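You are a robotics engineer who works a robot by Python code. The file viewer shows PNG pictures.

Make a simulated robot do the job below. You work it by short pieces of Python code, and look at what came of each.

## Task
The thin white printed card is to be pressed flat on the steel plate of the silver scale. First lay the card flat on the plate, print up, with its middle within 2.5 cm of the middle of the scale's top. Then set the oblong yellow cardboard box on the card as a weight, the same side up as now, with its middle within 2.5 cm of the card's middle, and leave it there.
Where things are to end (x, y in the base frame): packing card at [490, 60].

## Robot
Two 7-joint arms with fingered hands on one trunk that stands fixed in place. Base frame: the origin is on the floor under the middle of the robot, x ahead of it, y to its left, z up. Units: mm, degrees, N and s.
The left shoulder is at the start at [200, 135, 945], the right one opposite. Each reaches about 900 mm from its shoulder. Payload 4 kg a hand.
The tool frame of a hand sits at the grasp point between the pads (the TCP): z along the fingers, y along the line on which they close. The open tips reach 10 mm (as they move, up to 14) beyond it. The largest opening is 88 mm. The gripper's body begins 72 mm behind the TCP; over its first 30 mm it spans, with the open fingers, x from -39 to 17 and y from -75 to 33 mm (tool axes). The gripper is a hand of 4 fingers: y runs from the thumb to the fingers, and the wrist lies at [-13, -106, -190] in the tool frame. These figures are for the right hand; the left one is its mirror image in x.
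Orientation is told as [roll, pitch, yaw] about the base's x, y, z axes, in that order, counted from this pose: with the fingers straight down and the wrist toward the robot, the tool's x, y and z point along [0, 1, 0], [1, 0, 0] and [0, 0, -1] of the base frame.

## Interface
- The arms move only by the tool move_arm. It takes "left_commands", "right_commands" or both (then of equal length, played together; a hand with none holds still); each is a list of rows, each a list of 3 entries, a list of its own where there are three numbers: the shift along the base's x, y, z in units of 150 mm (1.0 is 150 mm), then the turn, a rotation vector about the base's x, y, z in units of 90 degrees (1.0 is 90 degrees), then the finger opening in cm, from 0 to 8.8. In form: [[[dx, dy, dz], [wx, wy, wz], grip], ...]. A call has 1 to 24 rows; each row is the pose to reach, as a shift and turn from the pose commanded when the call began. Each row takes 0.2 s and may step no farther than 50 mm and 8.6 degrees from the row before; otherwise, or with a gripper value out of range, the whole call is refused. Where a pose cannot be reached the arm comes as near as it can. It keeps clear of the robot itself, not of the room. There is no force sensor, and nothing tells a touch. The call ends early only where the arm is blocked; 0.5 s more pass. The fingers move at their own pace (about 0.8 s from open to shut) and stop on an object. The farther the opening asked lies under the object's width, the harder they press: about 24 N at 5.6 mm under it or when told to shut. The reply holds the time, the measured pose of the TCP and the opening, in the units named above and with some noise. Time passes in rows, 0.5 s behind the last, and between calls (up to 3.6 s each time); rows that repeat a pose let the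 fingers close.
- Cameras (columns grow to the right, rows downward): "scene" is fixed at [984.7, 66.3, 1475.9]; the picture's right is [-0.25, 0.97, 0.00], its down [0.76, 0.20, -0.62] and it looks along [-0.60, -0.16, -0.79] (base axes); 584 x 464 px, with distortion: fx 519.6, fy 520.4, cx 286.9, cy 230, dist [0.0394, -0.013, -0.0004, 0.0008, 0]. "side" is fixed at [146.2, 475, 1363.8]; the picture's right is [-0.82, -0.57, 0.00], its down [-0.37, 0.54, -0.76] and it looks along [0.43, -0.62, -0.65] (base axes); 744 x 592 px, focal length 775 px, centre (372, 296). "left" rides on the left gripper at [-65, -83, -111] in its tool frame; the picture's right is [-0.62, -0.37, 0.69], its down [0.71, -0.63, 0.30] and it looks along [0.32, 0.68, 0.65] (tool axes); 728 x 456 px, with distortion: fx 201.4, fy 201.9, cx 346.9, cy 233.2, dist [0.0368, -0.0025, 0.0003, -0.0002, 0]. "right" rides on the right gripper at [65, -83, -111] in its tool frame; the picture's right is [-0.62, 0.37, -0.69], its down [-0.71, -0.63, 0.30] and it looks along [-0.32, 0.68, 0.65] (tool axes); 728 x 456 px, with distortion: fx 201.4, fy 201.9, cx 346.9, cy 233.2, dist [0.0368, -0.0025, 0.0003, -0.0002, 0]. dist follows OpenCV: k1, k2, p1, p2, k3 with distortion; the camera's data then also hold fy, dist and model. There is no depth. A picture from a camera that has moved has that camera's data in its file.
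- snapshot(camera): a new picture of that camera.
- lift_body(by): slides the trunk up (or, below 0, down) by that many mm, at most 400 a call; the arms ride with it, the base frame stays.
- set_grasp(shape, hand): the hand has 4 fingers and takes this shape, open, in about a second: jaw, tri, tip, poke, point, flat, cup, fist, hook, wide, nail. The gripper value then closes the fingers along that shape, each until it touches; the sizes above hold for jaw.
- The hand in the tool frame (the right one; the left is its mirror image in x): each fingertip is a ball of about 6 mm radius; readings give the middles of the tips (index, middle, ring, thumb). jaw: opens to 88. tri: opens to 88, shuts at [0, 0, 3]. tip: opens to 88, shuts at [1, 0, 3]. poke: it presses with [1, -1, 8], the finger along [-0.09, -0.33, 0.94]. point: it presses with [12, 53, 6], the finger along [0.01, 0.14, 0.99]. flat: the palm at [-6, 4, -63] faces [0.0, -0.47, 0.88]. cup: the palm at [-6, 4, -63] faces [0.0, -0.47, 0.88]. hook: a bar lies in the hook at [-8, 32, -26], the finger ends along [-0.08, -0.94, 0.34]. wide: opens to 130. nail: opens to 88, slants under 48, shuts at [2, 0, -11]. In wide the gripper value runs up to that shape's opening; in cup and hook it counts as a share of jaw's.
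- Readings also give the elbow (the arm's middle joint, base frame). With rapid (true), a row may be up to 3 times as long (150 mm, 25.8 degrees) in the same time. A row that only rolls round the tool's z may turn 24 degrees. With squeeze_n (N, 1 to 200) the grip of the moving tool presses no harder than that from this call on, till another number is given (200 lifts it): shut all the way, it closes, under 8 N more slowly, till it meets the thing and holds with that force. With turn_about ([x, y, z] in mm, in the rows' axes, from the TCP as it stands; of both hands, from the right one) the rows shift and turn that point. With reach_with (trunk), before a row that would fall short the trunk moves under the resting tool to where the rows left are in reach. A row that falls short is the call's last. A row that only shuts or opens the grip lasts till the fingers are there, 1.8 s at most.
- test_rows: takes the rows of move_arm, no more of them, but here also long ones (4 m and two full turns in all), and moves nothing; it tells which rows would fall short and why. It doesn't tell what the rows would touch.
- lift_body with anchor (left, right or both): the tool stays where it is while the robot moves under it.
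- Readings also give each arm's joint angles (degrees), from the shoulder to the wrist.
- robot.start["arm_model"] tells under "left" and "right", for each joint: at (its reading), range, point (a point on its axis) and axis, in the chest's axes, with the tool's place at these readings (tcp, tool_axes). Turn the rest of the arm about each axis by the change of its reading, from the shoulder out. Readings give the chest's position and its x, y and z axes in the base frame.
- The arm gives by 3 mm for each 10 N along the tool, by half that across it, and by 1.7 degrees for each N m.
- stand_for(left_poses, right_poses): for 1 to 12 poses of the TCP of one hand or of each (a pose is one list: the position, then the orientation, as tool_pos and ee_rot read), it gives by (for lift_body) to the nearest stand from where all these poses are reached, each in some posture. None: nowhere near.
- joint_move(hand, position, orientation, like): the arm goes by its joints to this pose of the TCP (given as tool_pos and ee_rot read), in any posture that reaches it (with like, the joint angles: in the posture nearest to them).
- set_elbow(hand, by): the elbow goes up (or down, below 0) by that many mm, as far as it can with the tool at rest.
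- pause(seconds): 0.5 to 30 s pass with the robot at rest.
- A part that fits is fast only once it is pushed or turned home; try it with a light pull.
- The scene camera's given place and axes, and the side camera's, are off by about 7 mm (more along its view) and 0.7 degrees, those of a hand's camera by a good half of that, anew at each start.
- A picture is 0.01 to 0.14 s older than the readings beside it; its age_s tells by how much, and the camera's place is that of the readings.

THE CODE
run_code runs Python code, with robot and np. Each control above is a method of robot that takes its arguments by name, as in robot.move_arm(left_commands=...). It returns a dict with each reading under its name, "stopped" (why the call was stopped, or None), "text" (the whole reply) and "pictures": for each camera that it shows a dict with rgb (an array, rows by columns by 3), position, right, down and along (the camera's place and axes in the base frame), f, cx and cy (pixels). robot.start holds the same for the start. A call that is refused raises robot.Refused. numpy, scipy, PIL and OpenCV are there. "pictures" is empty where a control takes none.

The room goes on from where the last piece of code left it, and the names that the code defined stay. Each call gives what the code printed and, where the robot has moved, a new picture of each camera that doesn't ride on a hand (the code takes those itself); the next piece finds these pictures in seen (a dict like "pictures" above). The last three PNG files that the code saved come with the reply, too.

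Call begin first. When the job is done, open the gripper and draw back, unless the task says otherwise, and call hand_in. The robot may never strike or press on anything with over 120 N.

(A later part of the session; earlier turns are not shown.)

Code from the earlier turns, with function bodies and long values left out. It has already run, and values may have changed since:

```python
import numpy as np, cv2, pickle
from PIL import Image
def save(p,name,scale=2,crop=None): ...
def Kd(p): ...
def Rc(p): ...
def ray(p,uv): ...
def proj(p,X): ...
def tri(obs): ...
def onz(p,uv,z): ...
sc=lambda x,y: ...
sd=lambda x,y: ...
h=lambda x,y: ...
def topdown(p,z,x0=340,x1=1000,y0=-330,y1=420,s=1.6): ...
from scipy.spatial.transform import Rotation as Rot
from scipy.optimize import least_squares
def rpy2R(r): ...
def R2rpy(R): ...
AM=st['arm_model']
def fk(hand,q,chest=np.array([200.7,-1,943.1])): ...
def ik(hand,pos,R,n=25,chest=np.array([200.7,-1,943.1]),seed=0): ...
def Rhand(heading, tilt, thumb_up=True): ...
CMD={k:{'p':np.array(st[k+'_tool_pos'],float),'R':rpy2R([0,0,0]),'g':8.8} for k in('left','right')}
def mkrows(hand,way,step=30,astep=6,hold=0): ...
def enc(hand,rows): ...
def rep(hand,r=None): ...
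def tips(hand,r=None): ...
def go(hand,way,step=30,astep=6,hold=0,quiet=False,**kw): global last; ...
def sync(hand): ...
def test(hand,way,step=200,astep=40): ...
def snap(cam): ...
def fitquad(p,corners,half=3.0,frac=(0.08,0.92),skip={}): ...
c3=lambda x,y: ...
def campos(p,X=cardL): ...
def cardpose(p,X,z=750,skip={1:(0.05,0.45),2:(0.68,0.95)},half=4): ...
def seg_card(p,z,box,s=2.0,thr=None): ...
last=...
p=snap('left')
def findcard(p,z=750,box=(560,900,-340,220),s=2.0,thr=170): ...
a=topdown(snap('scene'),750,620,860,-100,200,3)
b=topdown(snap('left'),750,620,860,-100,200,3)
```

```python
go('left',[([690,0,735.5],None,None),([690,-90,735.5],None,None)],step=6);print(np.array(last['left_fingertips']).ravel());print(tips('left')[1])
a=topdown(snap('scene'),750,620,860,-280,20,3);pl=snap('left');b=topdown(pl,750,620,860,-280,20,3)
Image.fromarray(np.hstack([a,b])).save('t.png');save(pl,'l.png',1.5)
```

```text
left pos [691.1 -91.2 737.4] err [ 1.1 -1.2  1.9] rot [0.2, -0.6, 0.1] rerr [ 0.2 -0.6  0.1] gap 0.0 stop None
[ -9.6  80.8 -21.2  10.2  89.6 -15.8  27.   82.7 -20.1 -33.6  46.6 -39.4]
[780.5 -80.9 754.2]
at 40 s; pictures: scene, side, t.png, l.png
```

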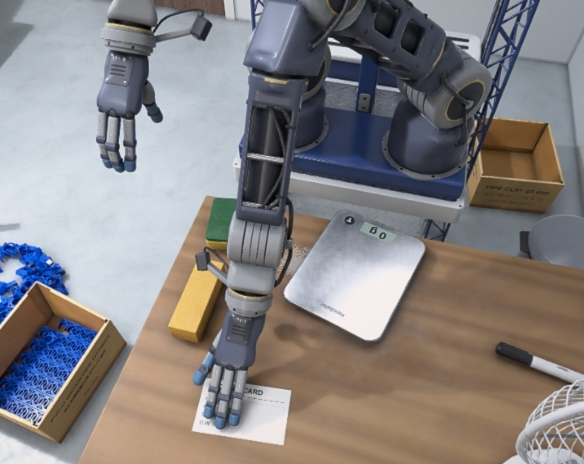

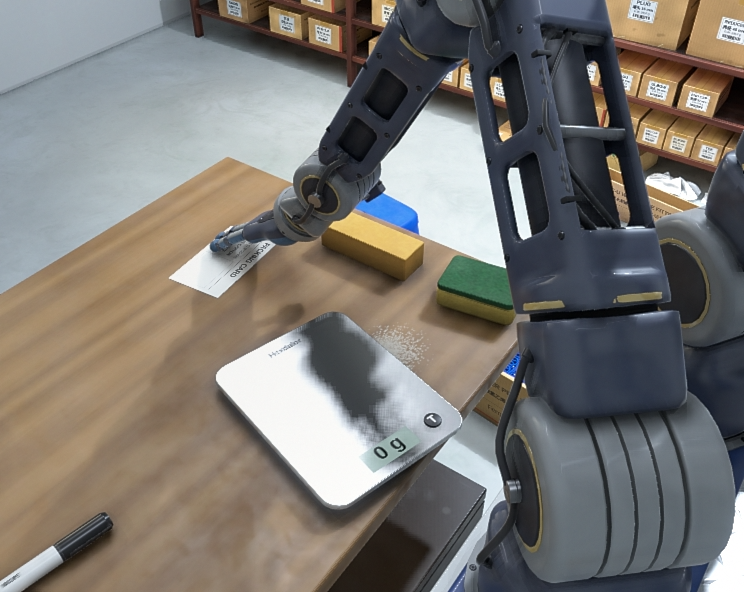

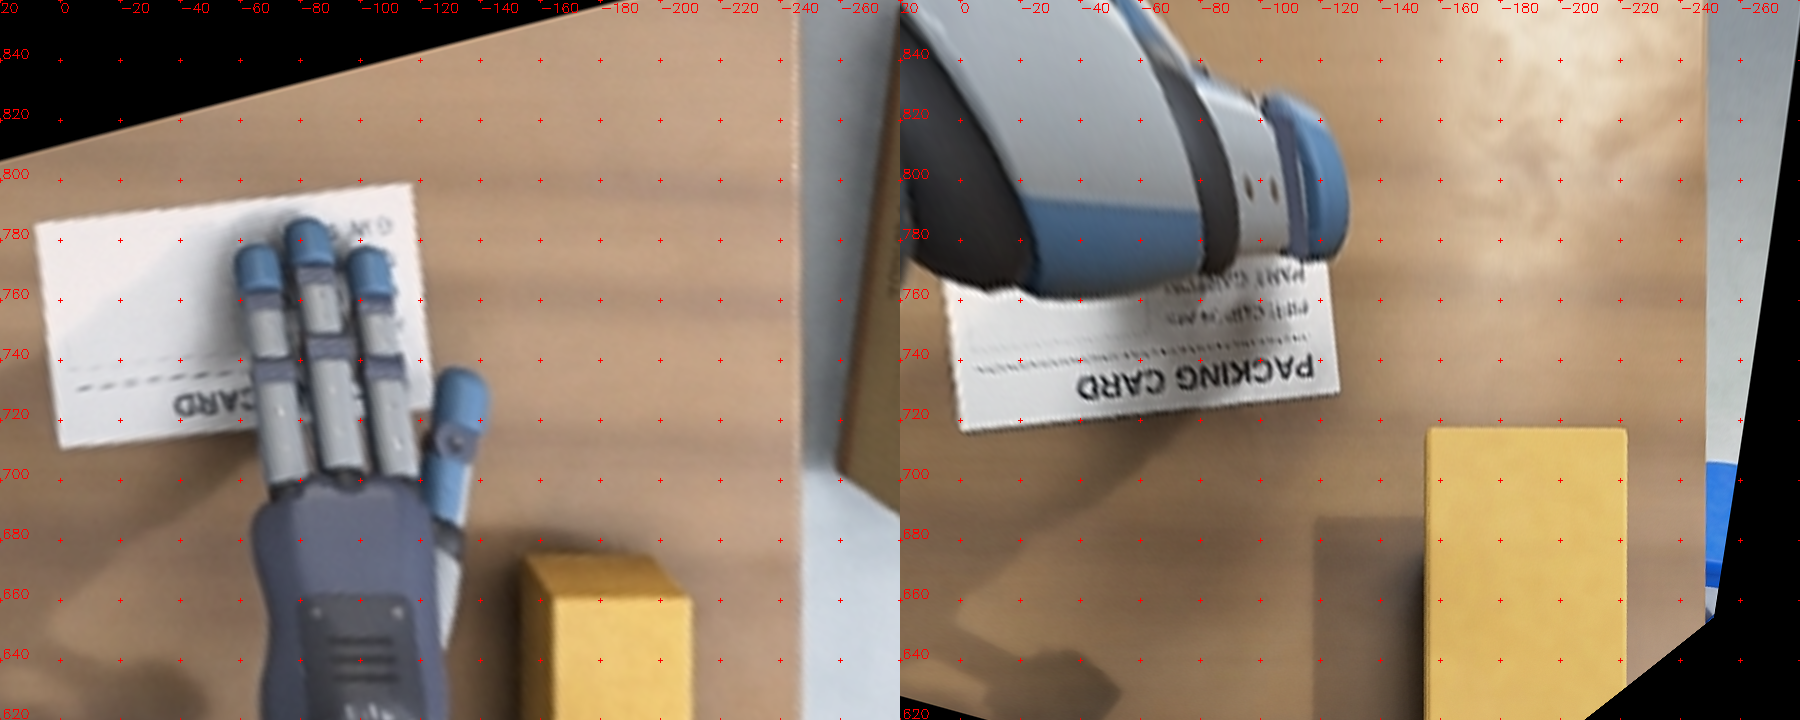

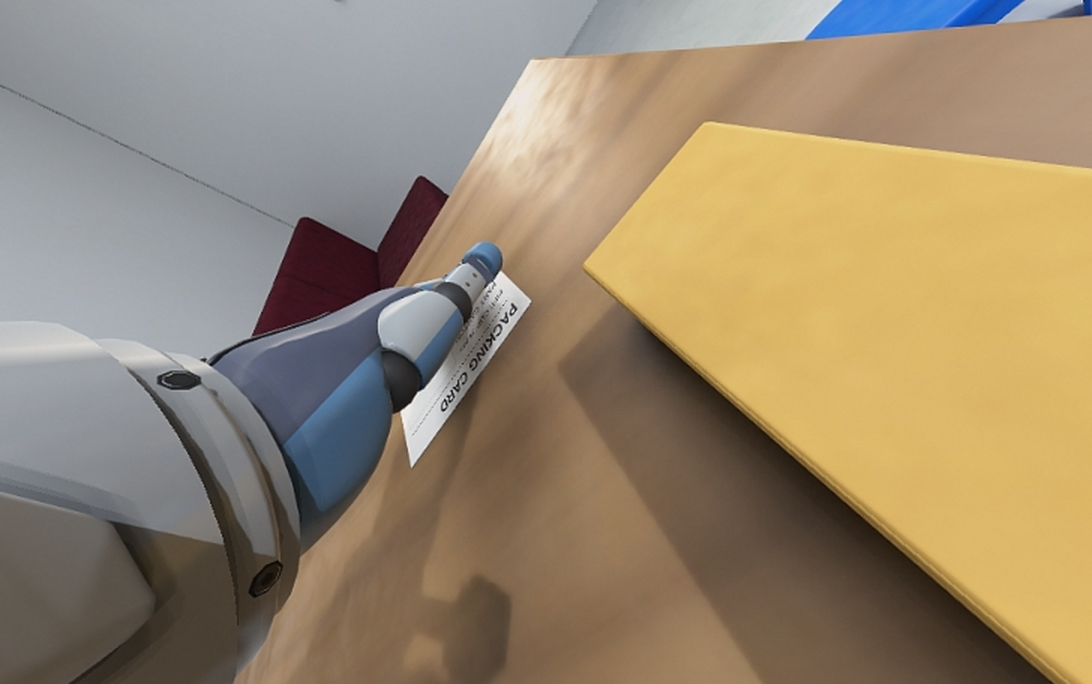

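```python
go('left',[([690,-140,735.5],None,None)],step=6);pl0=snap('left')
print(np.array(last['left_fingertips']).ravel())
a=topdown(snap('scene'),750,620,860,-320,-20,3);save(pl0,'l.png',1.5)
d=snap('side');save(d,'d.png',4,(180,130,460,300))
Image.fromarray(a).save('t.png')
```

```text
left pos [ 690.3 -140.4  736.5] err [ 0.3 -0.4  1. ] rot [0.2, -0.4, 0.0] rerr [ 0.2 -0.4  0. ] gap 0.0 stop None
[ -9.6  80.8 -21.2   8.9  89.4 -17.2  27.   82.7 -20.1 -33.6  46.6 -39.4]
at 42 s; pictures: scene, side, l.png, d.png, t.png
```

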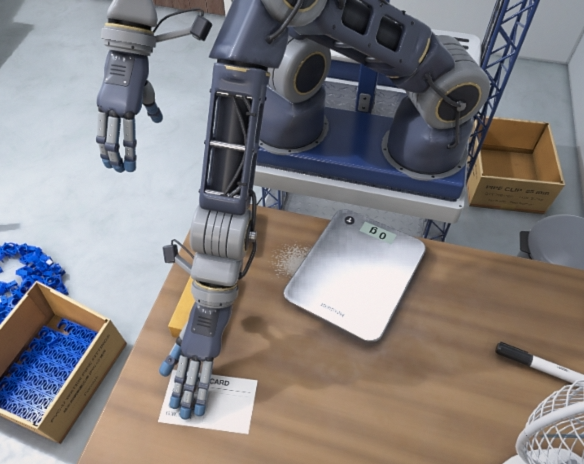

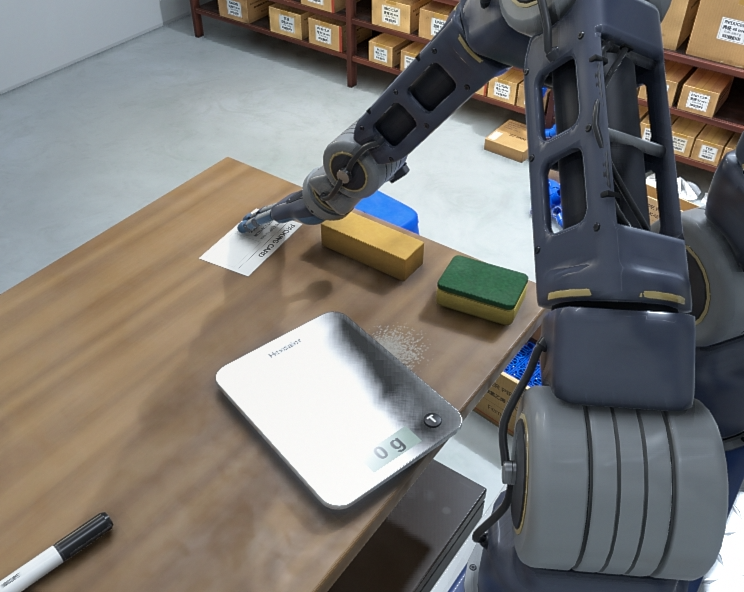

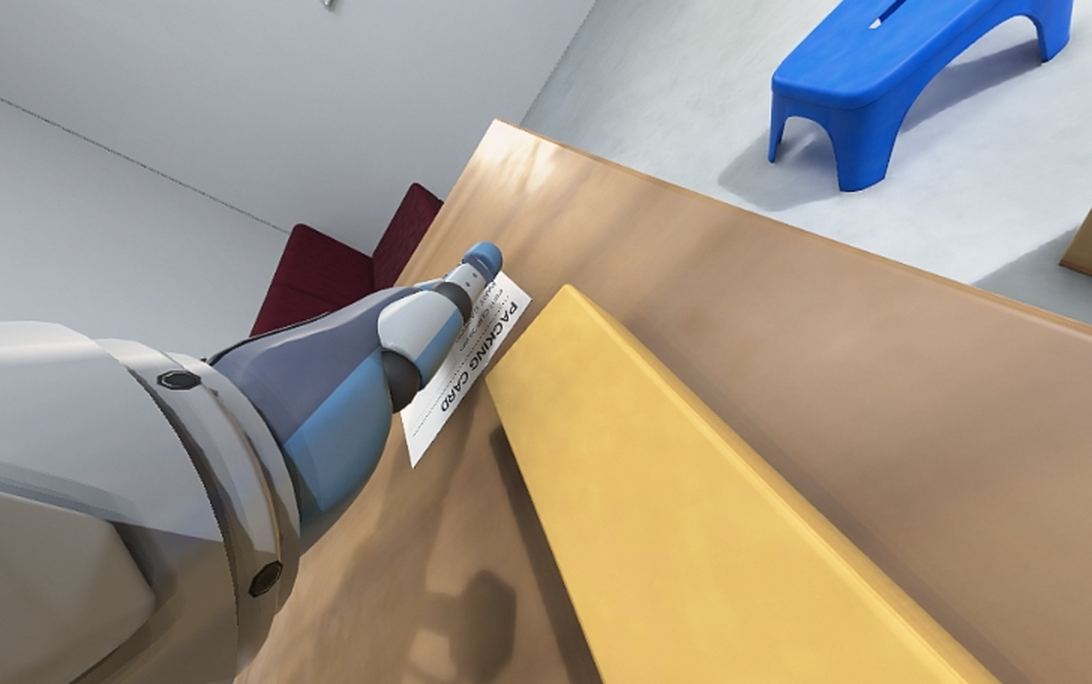

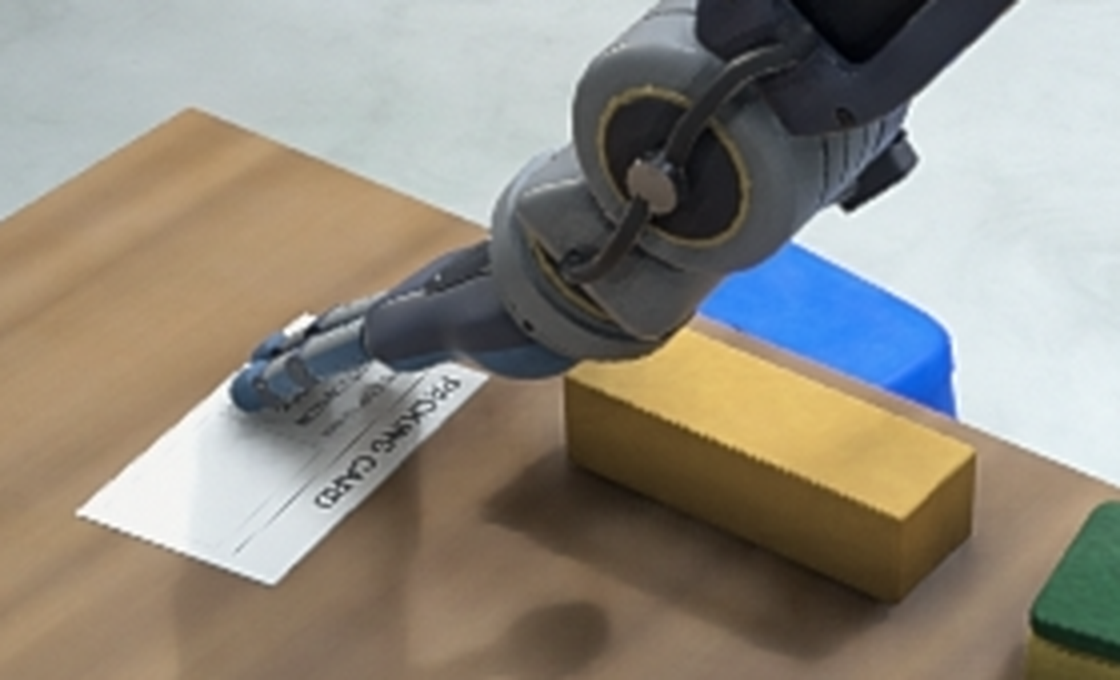

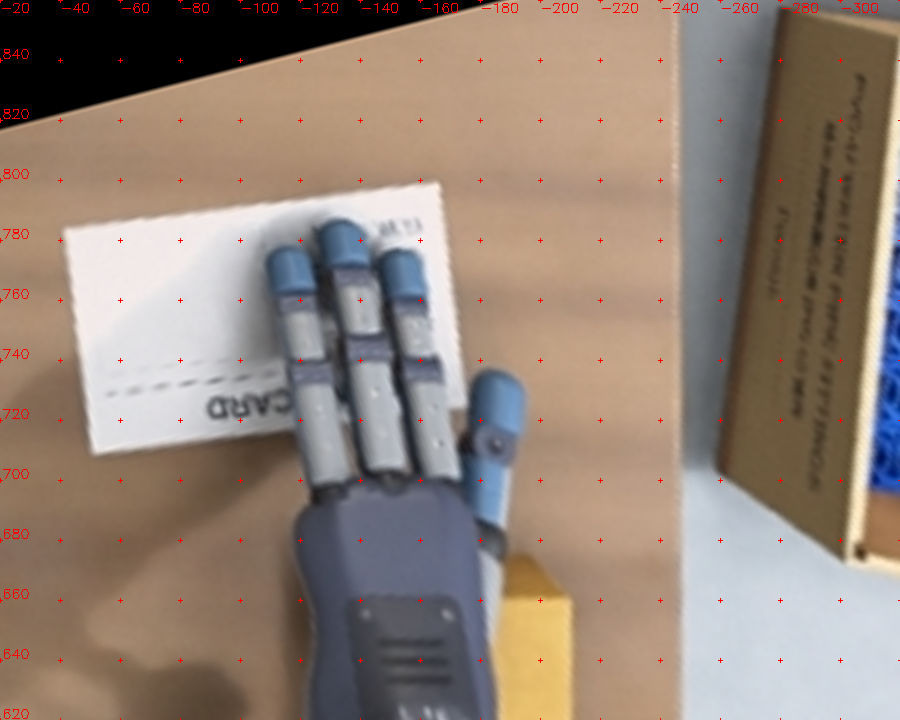

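```python
go('left',[([690,-210,735.5],None,None)],step=6)
go('left',[([690,-210,750],None,None),([678,-170,750],None,None)],step=8)
pl=snap('left');a=topdown(snap('scene'),750,620,860,-320,-20,3);b=topdown(pl,750,620,860,-320,-20,3)
Image.fromarray(np.hstack([a,b])).save('t.png');print(tips('left'))
```

```text
left pos [ 690.8 -209.4  737.7] err [0.8 0.6 2.2] rot [0.2, -0.3, 0.1] rerr [ 0.2 -0.3  0.1] gap 0.0 stop None
left pos [ 678.4 -170.1  751.8] err [ 0.4 -0.1  1.8] rot [0.1, 0.0, -0.1] rerr [ 0.1 -0.  -0.1] gap 0.0 stop None
[[ 759.2 -179.9  773. ]
 [ 767.1 -161.9  768.3]
 [ 761.1 -143.3  771.9]
 [ 724.9 -203.8  791.1]]
at 49 s; pictures: scene, side, t.png
```

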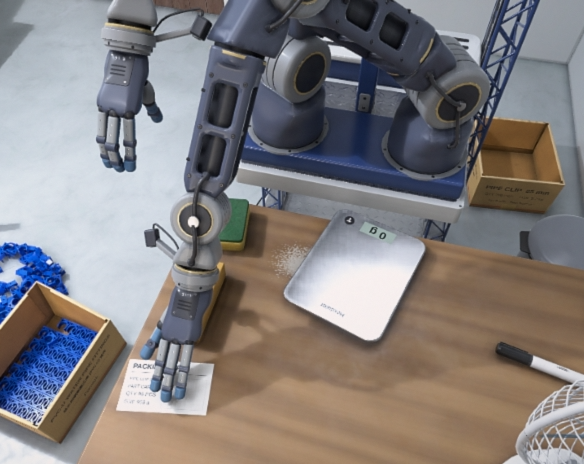

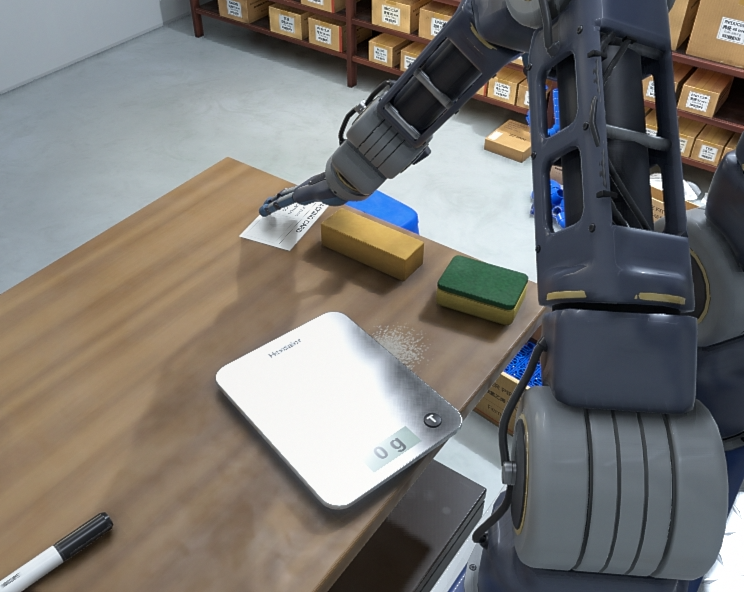

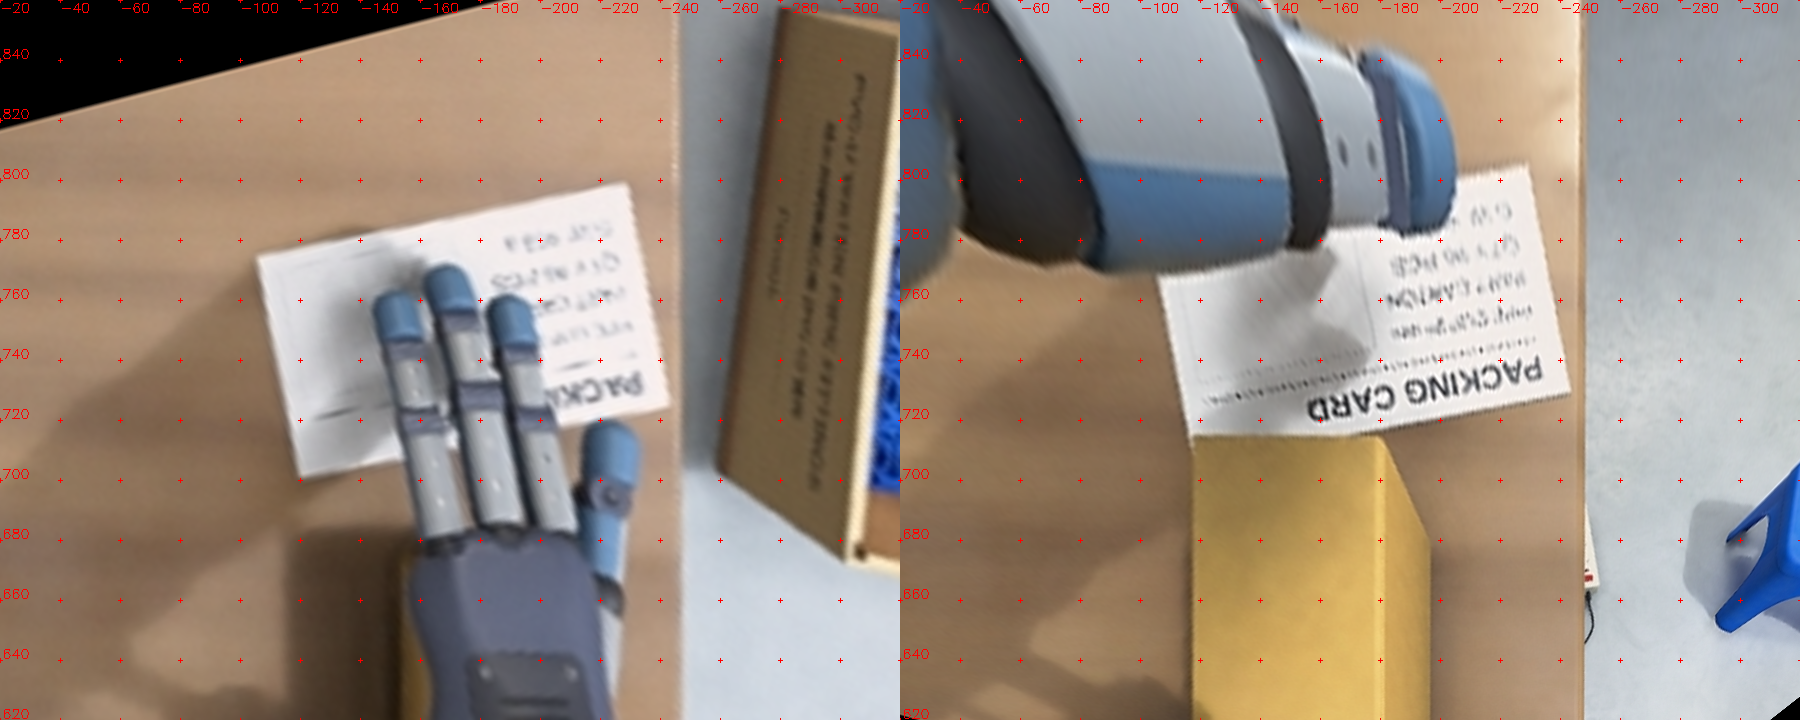

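```python
TT=np.array([9,89,-17.])
def ftp(tip,R): return (np.array(tip,float)-R@TT,R,None)
R1=rpy2R([0,8,0])
go('left',[ftp([766,-160,768],R1),ftp([762,-157,760],R1),ftp([762,-157,752.5],R1)],step=4,astep=3,hold=1);print(np.array(last['left_fingertips']).ravel(),tips('left')[1])
way=[ftp([762,-157-30*i/6,752.5],rpy2R([0,8,-18*i/6])) for i in range(1,7)]
go('left',way,step=6,astep=3.1);print(np.array(last['left_fingertips']).ravel(),tips('left')[1])
pl=snap('left');a=topdown(snap('scene'),750,620,860,-320,-20,3);b=topdown(pl,750,620,860,-320,-20,3)
Image.fromarray(np.hstack([a,b])).save('t.png')
```

```text
left pos [ 672.5 -167.3  749. ] err [ 1.  -1.3  0.9] rot [0.0, 7.7, 0.1] rerr [ 0.  -0.3  0.1] gap 0.0 stop None
[ -9.6  80.8 -21.2   8.7  90.5 -16.9  27.   82.7 -20.1 -33.6  46.6 -39.4] [ 764.4 -158.4  753.6]
left pos [ 673.6 -169.4  751.9] err [ 0.5 -1.8  3.8] rot [-0.3, 7.4, -18.0] rerr [-0.5 -0.5  0. ] gap 0.0 stop None
[ -9.6  80.8 -21.2   7.4  89.2 -16.   27.   82.7 -20.1 -33.6  46.6 -39.4] [ 762.  -190.3  756.2]
at 53 s; pictures: scene, side, t.png
```

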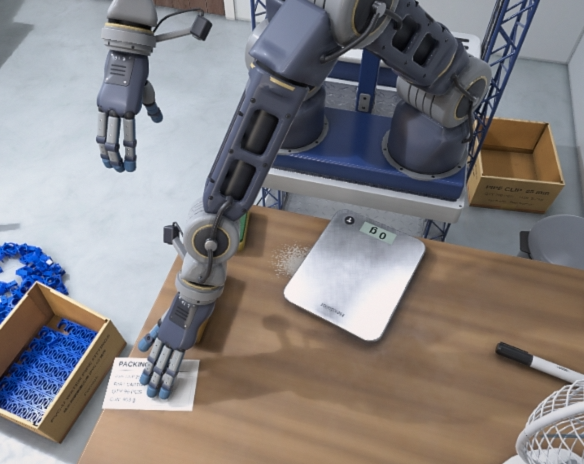

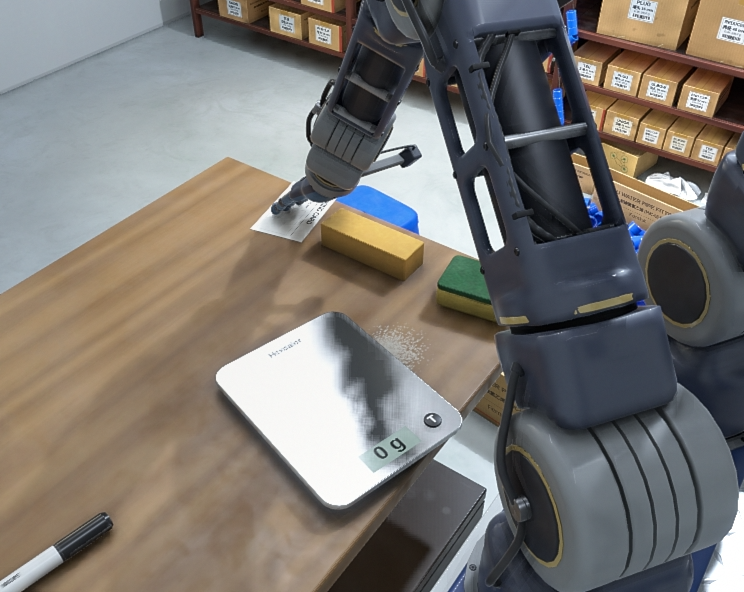

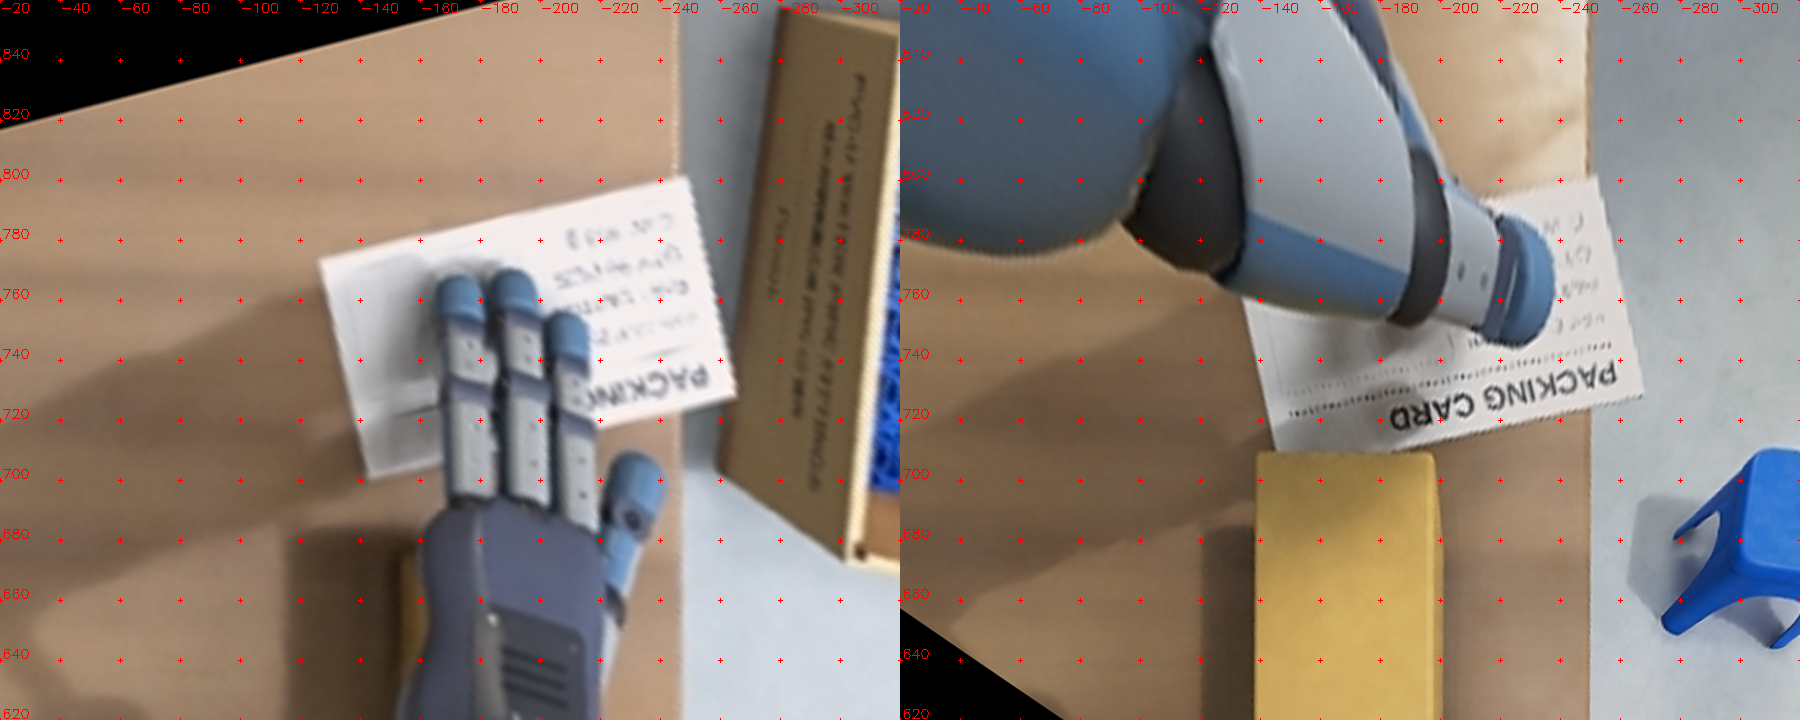

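```python
R2=rpy2R([0,8,-18])
go('left',[ftp([762,-211,752.8],R2)],step=4);print(np.array(last['left_fingertips']).ravel(),tips('left')[1])
pl=snap('left');a=topdown(snap('scene'),750,620,860,-340,-40,3);b=topdown(pl,750,620,860,-340,-40,3)
Image.fromarray(np.hstack([a,b])).save('t.png')
```

```text
left pos [ 674.4 -191.8  751.8] err [ 1.3 -0.2  3.4] rot [-0.2, 7.6, -17.7] rerr [-0.3 -0.3  0.3] gap 0.0 stop None
[ -9.6  80.8 -21.2  10.1  88.6 -15.6  27.   82.7 -20.1 -33.6  46.6 -39.4] [ 763.1 -209.5  755.5]
at 55 s; pictures: scene, side, t.png
```

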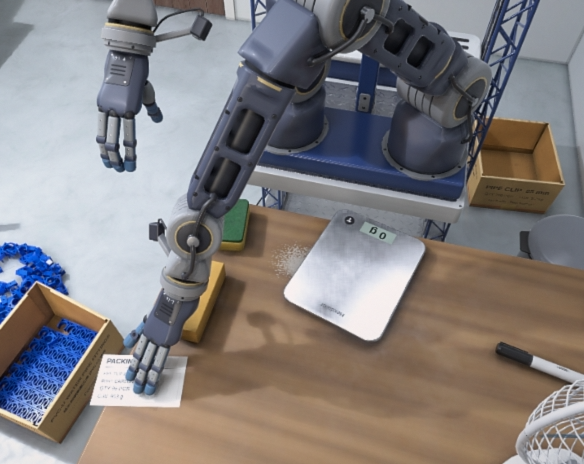

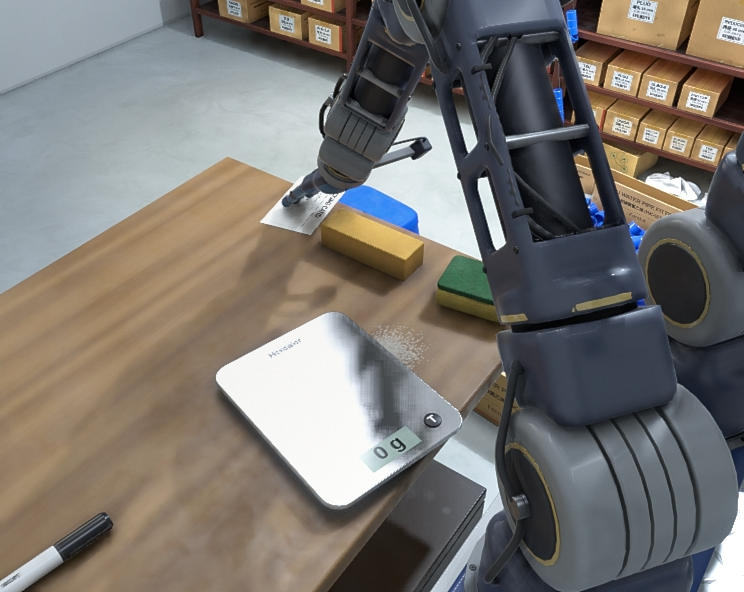

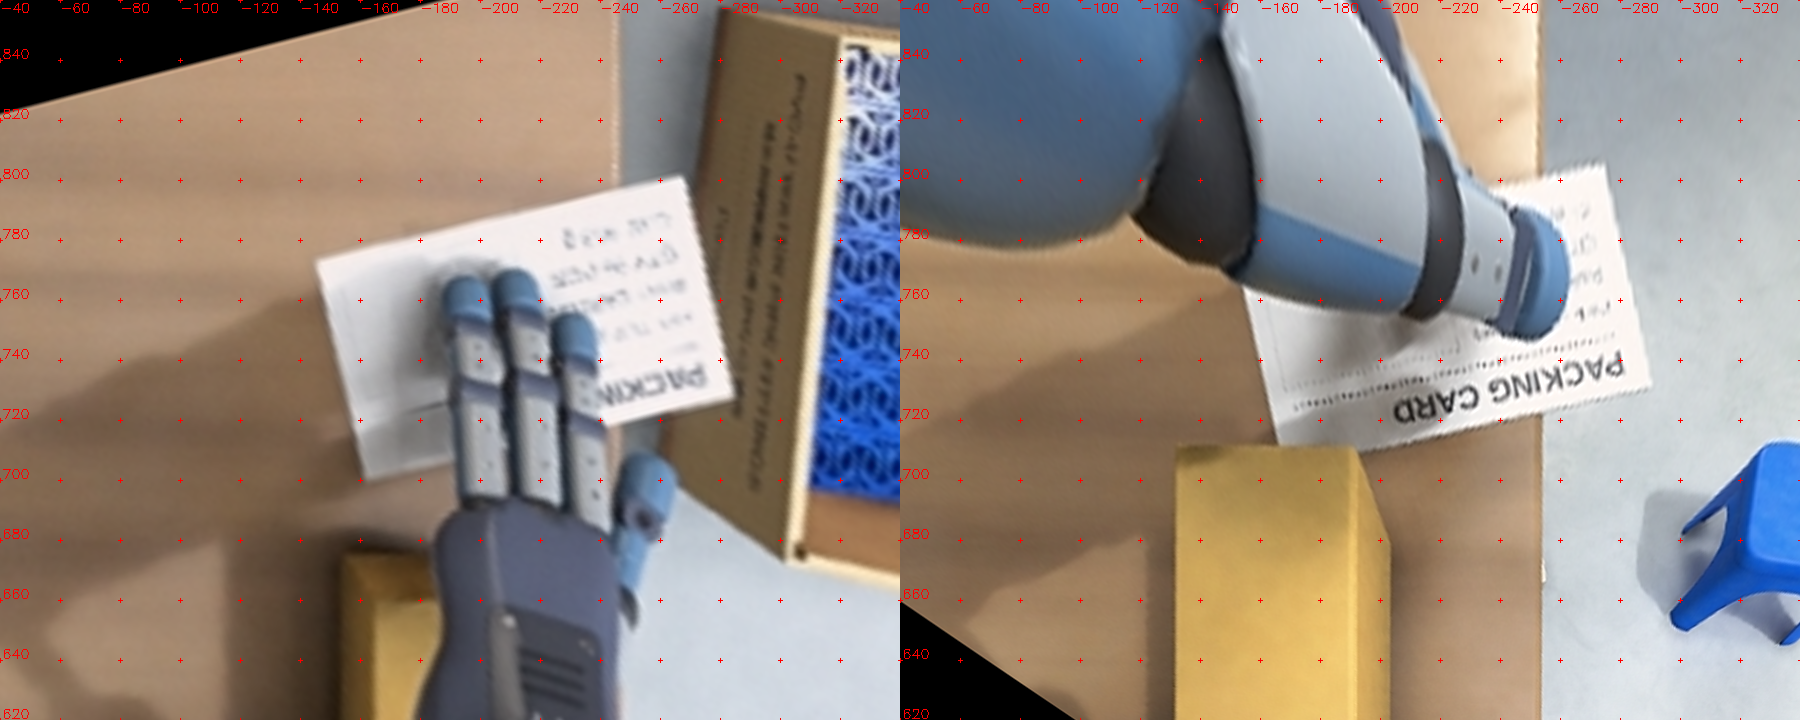

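```python
go('left',[ftp([762,-224,752.8],R2)],step=3,hold=1)
go('left',[ftp([762,-223.5,760],R2)],step=2)
go('left',[ftp([762,-223.5,800],R2),ftp([780,-100,880],rpy2R([0,5,-35]))],step=15,astep=4)
pl=snap('left');a=topdown(snap('scene'),750,620,860,-340,-40,3);b=topdown(pl,750,620,860,-340,-40,3)
Image.fromarray(np.hstack([a,b])).save('t.png');save(pl,'l.png',1.5);print(last['text'])
```

```text
left pos [ 673.6 -206.   750.9] err [ 0.5 -1.4  2.5] rot [-0.1, 7.5, -17.7] rerr [-0.2 -0.4  0.3] gap 0.0 stop None
left pos [ 672.9 -205.   755.9] err [-0.2 -0.9  0.3] rot [-0.2, 8.1, -17.9] rerr [-0.2  0.2  0.1] gap 0.0 stop None
left pos [700.5 -56.1 871.1] err [-0.5 -0.4  0.3] rot [-0.1, 5.0, -35.1] rerr [-0.1  0.1 -0.1] gap 0.0 stop None
t: 61.2
left_tool_pos: [700.5, -56.1, 871.1]
left_ee_rot: [-0.1, 5.0, -35.1]
left_finger_gap: 0.0
left_shape: flat
left_fingertips: [[-9.6, 80.8, -21.2], [8.7, 89.1, -15.9], [27.0, 82.7, -20.1], [-33.6, 46.6, -39.4]]
left_joint angles: [14.2, 31.1, 40.9, 105.9, -30.3, 20.4, 7.6]
left_elbow: [407.6, 163.7, 1238.5]
right_tool_pos: [507.8, -264.1, 993.7]
right_ee_rot: [0.0, 0.1, 0.0]
right_finger_gap: 88.0
right_shape: jaw
right_fingertips: [[4.8, 49.1, 2.0], [-9.7, 49.9, 2.8], [-23.0, 49.3, 0.1], [0.3, -49.4, 0.8]]
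right_joint angles: [32.7, -14.2, -2.1, 132.8, 35.6, 35.2, -59.6]
right_elbow: [155.4, -108.2, 1303.0]
left joints allow a turn about the tool's z of: [130.0, -170.0]
trunk travel left (down, up): [-400.0, 370.0]
chest position: [201.0, -1.2, 943.4]
chest axes: [[1.0, -0.0001, -0.0013], [0.0001, 1.0, 0.0001], [0.0013, -0.0001, 1.0]]
at 61 s; pictures: scene, side, t.png, l.png
```

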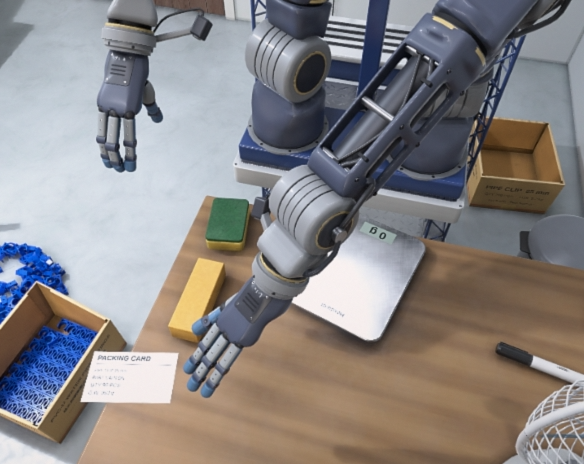

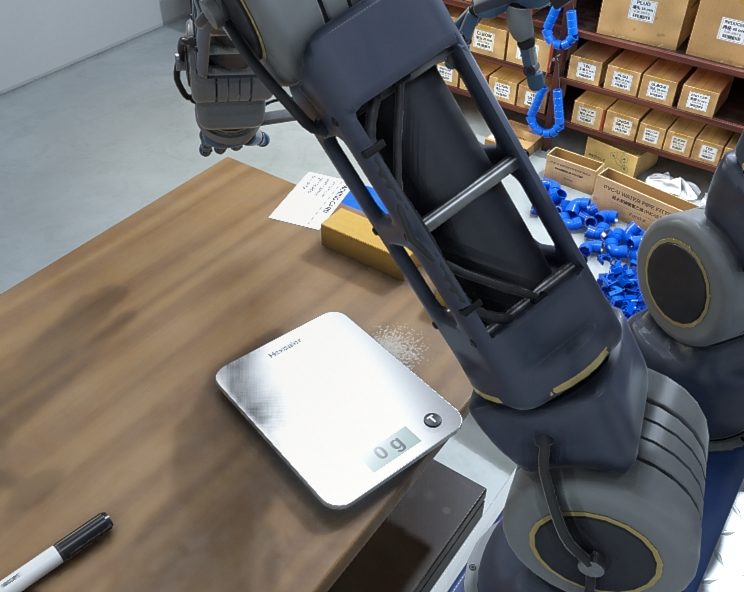

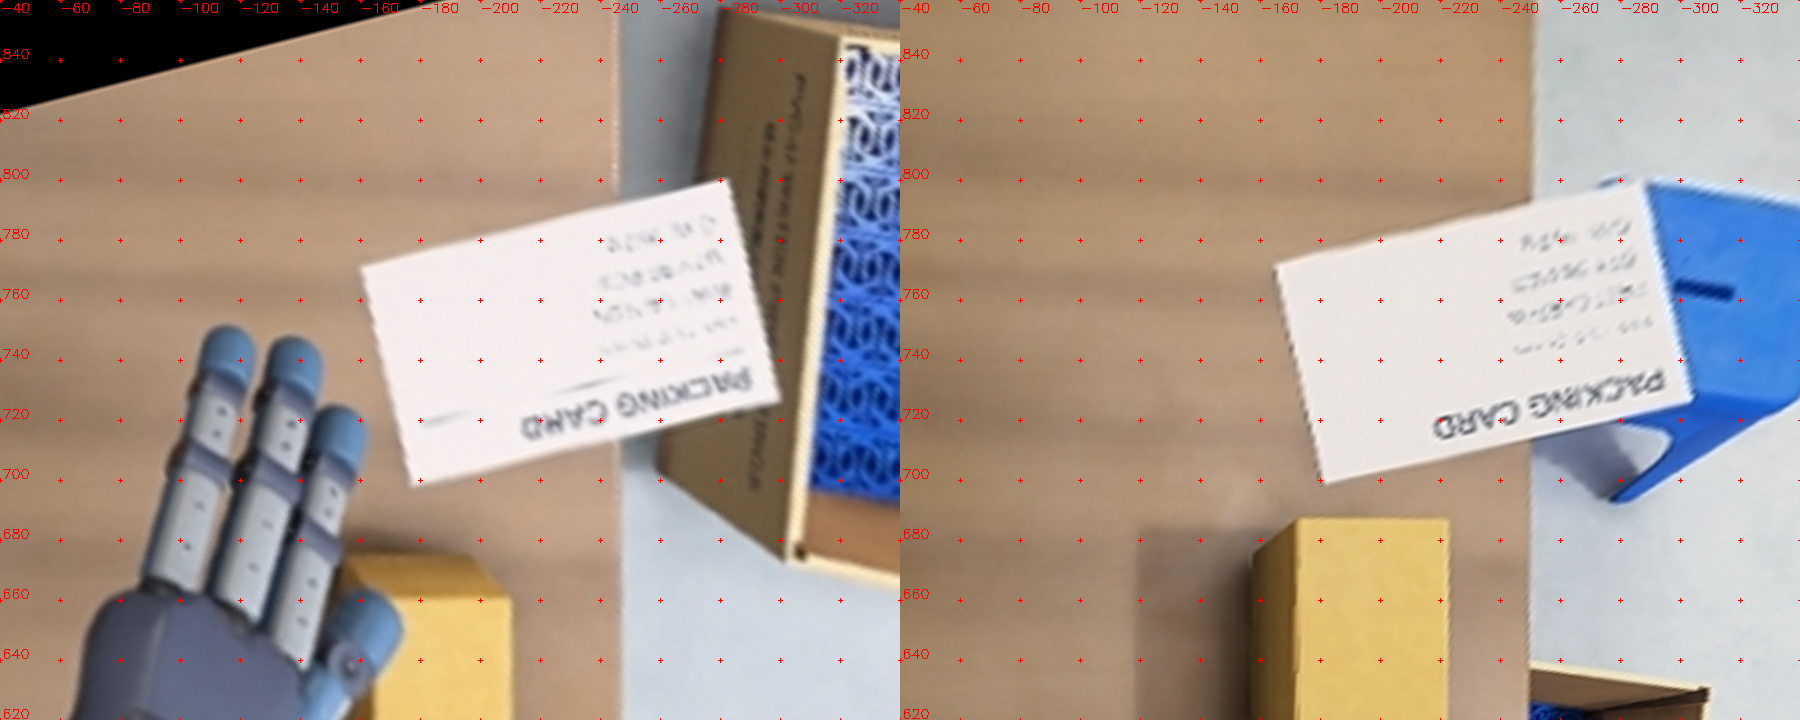

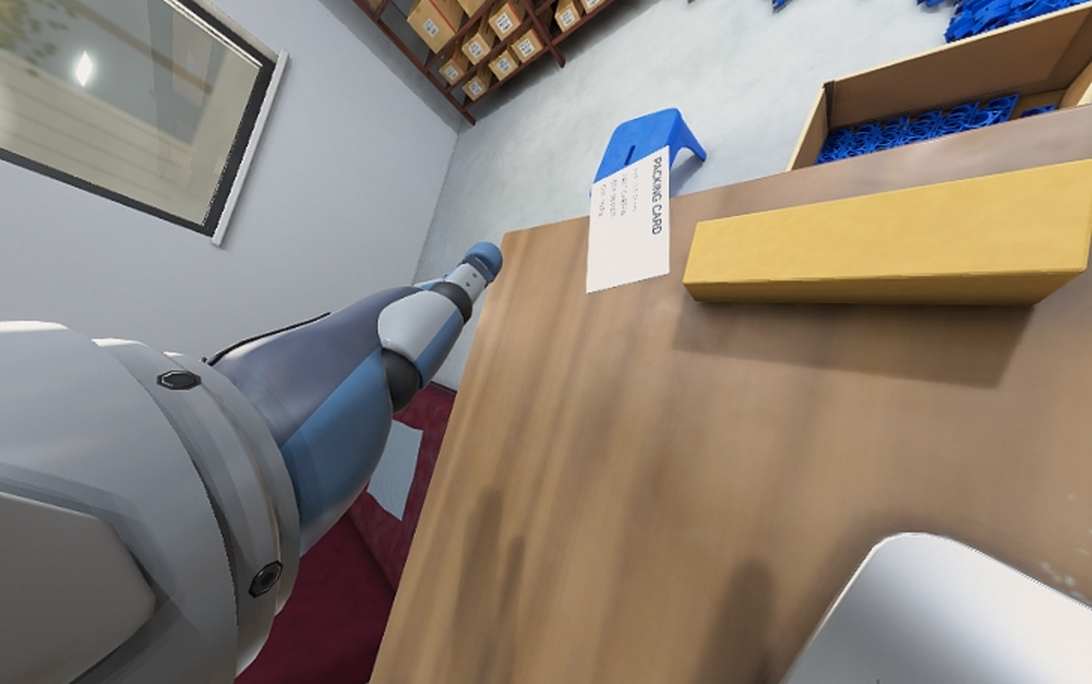

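```python
cg=np.array([[726,-302,750],[698,-179,750],[772,-163,750],[800,-286,750.]])
S1=snap('scene')
for p in (S1,pl):
    try:
        q=fitquad(p,proj(p,cg),half=4);X=np.array([onz(p,u,750) for u in q]);print(X[:,:2].ravel(),np.linalg.norm(X-np.roll(X,1,0),axis=1))
    except Exception as e: print(e)
def ik1(hand,pos,R,q0,dz=0):
    rg=np.array(AM[hand]['range']);mid=rg.mean(1);hw=(rg[:,1]-rg[:,0])/2;ch=np.array([200.7,-1,943.1+dz])
    def f(q):
        p,Rq,_=fk(hand,q,ch)
        return np.r_[p-pos,Rot.from_matrix(Rq@R.T).as_rotvec()*200,0.5*((q-mid)/hw)**3,0.02*(q-q0)]
    s=least_squares(f,np.clip(q0,rg[:,0]+.1,rg[:,1]-.1),bounds=(rg[:,0],rg[:,1]),max_nfev=40)
    return s.x,np.linalg.norm(s.fun[:6]),fk(hand,s.x,ch)[2][3]
def Rz(a): return Rot.from_euler('z',a,degrees=True).as_matrix()
Rp=Rhand(75,0);ax0=102.8
def Rlay(axis,tilt):
    a=np.radians(axis);return Rot.from_rotvec(np.radians(tilt)*np.array([-np.sin(a),np.cos(a),0])).as_matrix()@Rz(axis-ax0)@Rp
for dz in (0,-100):
    q=np.array([43.7,58.3,14.4,90.9,54.1,53.1,42.6]);print('dz',dz)
    for pos,R in [([758,-275,750],Rp),([758,-275,880],Rp),([680,-160,880],Rlay(120,10)),([600,-50,860],Rlay(145,20)),([530,48,802],Rlay(165,20)),([535,46,785],Rlay(165,35)),([600,30,800],Rlay(165,35))]:
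        q,e,el=ik1('right',np.array(pos,float),R,q,dz);print(pos,q,round(e,1),el)
    for yaw in (-90,-110):
        R=rpy2R([0,10,yaw]);print('left',yaw,*ik1('left',np.array([440,73,768])-R@TT,R,np.array([30,20,20,130,-40,30,40.]),dz))
```

```text
[ 727.2 -300.1  697.7 -177.4  771.7 -159.9  800.8 -282.7] [ 75.6 126.2  76.1 126.2]
[ 725.6 -301.5  698.8 -181.1  772.5 -164.6  801.8 -292.2] [ 76.8 123.3  75.6 130.9]
dz 0
[758, -275, 750] [38.8 65.8 11.  71.  42.7 69.9 47.6] 0.0 [ 471.9 -345.7 1058.6]
[758, -275, 880] [39.2 52.4 11.6 72.7 42.3 77.7 56.5] 0.0 [ 442.9 -324.7 1134.8]
[680, -160, 880] [33.8 38.3 15.4 96.5 35.4 66.6 44.9] 0.0 [ 414.1 -267.7 1204.4]
[600, -50, 860] [ 25.   31.4  21.6 110.8  27.2  56.7  35. ] 0.0 [ 402.2 -215.3 1233.4]
[530, 48, 802] [ 13.3  37.5  26.6 116.8  22.6  47.5  31. ] 0.0 [ 442.5 -176.2 1209.5]
[535, 46, 785] [ 13.   33.2  27.9 124.2  22.3  30.5  27. ] 0.0 [ 422.5 -169.8 1227.3]
[600, 30, 800] [ 12.   36.6  24.  110.8  18.1  40.7  29.3] 0.0 [ 439.5 -171.5 1212.9]
left -90 [ 86.5  56.8  80.5 147.  -51.5  38.3 -53.9] 1.1202164787944462 [ 254.4  436.  1136. ]
left -110 [ 77.6  60.6  79.6 138.3 -46.9  49.7 -72.3] 0.026370838235994586 [ 303.3  436.  1114.6]
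dz -100
[758, -275, 750] [39.4 55.2 11.9 73.2 42.1 75.4 54.3] 0.0 [ 449.2 -330.9 1019.9]
[758, -275, 880] [39.5 45.5 12.8 67.3 41.8 85.9 65.7] 0.0 [ 422.5 -309.4 1070.7]
[680, -160, 880] [34.9 30.2 17.1 90.6 34.4 77.6 53.8] 0.0 [ 379.7 -248.5 1137.3]
[600, -50, 860] [ 27.4  21.9  24.3 104.8  26.6  70.4  42.3] 0.0 [ 353.5 -198.6 1165.6]
[530, 48, 802] [ 17.   25.5  30.9 113.6  23.2  61.4  37.2] 0.0 [ 380.8 -171.6 1155.4]
[535, 46, 785] [ 16.7  19.8  31.6 120.5  22.1  46.4  33. ] 0.0 [ 350.6 -161.2 1172.1]
[600, 30, 800] [ 15.5  26.2  28.3 106.6  17.1  54.3  35.5] 0.0 [ 385.8 -169.4 1152.7]
left -90 [ 97.4  54.  104.  142.1 -32.4  53.3 -58.6] 0.05025795000493945 [ 198.4  422.6 1062.4]
left -110 [ 86.2  49.3  95.1 133.7 -26.2  59.2 -81.8] 0.05243348599426313 [ 254.1  402.2 1080.9]
at 61 s; pictures: none, as the robot has not moved
```

```python
way=[([640,-400,980],rpy2R([20,10,60]),4.0),([725,-400,900],Rp,4.0)]
test('right',way,step=60,astep=15)
r=robot.joint_move(hand='right',position=[725,-400,900],orientation=R2rpy(Rp).tolist(),like=[48,58,12,72,50,80,55]);last=r
CMD['right']['p']=np.array([725,-400,900.]);CMD['right']['R']=Rp
print(r['text']);rep('right')
```

```text
every row is in reach
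right fingertips at the last pose, as now bent (base frame): [[728.0, -399.0, 852.0], [715.0, -395.0, 851.0], [701.0, -394.0, 851.0], [723.0, -399.0, 951.0]]
t: 65.3
left_tool_pos: [700.7, -56.4, 870.9]
left_ee_rot: [-0.1, 5.0, -35.1]
left_finger_gap: 0.0
left_shape: flat
left_fingertips: [[-9.6, 80.8, -21.2], [8.7, 89.1, -15.9], [27.0, 82.7, -20.1], [-33.6, 46.6, -39.4]]
left_joint angles: [14.3, 31.0, 40.9, 105.9, -30.3, 20.4, 7.6]
left_elbow: [407.1, 160.5, 1237.7]
right_tool_pos: [726.0, -399.4, 899.4]
right_ee_rot: [-64.7, 89.7, -169.9]
right_finger_gap: 88.0
right_shape: jaw
right_fingertips: [[4.8, 49.1, 2.0], [-9.7, 49.9, 2.8], [-23.0, 49.3, 0.1], [0.3, -49.4, 0.8]]
right_joint angles: [50.7, 60.9, 16.8, 52.0, 32.3, 93.2, 60.5]
right_elbow: [418.2, -386.1, 1087.7]
trunk travel left (down, up): [-400.0, 370.0]
chest position: [201.6, -0.6, 944.1]
chest axes: [[1.0, 0.0, -0.0016], [0.0, 1.0, 0.0005], [0.0016, -0.0005, 1.0]]
right pos [ 726.  -399.4  899.4] err [ 1.   0.6 -0.6] rot [-64.7, 89.7, -169.9] rerr [-0.1  0.3 -0.2] gap 88.0 stop None
at 65 s; pictures: scene, side
```

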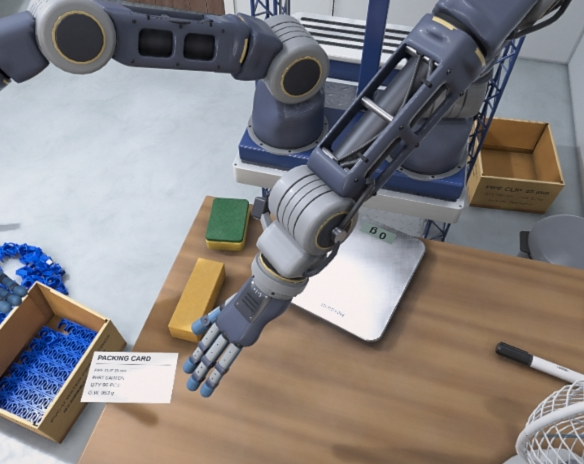

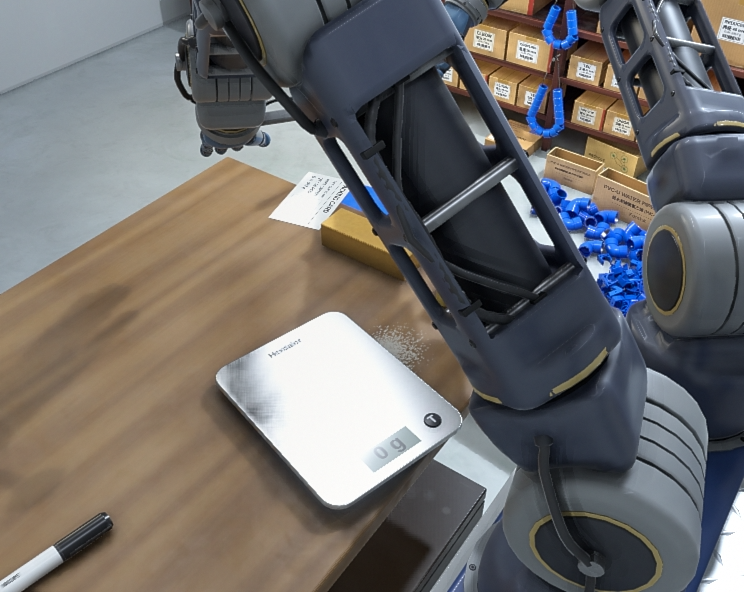

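```python
go('right',[([742,-340,751],Rp,3.0)],step=20)
go('right',[(None,None,0.0)],hold=3);print(last['right_fingertips']);print(tips('right'))
pr=snap('right');save(pr,'r.png',2)
go('right',[(None,None,3.0)],hold=3);print(last['right_fingertips']);print(tips('right'))
pr=snap('right');Image.fromarray(topdown(pr,750,660,860,-380,-140,4)).save('t.png')
```

```text
right pos [ 743.2 -340.7  751.5] err [ 1.2 -0.7  0.5] rot [-66.6, 89.8, -171.8] rerr [-0.   0.2 -0.2] gap 30.6 stop None
right pos [ 743.2 -340.8  751.6] err [ 1.2 -0.8  0.6] rot [-65.9, 89.8, -171.1] rerr [-0.   0.2 -0.2] gap 0.1 stop None
[[5.9, 4.0, 3.9], [-6.3, 2.0, 2.9], [-23.0, 2.8, 0.7], [1.9, 1.0, 0.8]]
[[ 749.9 -338.6  747.6]
 [ 737.9 -336.4  749.6]
 [ 721.2 -334.1  748.9]
 [ 745.2 -340.5  750.6]]
right pos [ 743.2 -340.8  751.6] err [ 1.2 -0.8  0.6] rot [-65.4, 89.9, -170.7] rerr [-0.   0.1 -0.3] gap 30.8 stop None
[[5.1, 21.1, 2.7], [-9.0, 20.2, 3.2], [-23.6, 20.6, 0.1], [-0.2, -21.9, 1.6]]
[[ 748.8 -339.5  730.5]
 [ 735.3 -335.3  731.4]
 [ 720.4 -334.5  731. ]
 [ 743.5 -339.2  773.5]]
at 72 s; pictures: scene, side, r.png, t.png
```

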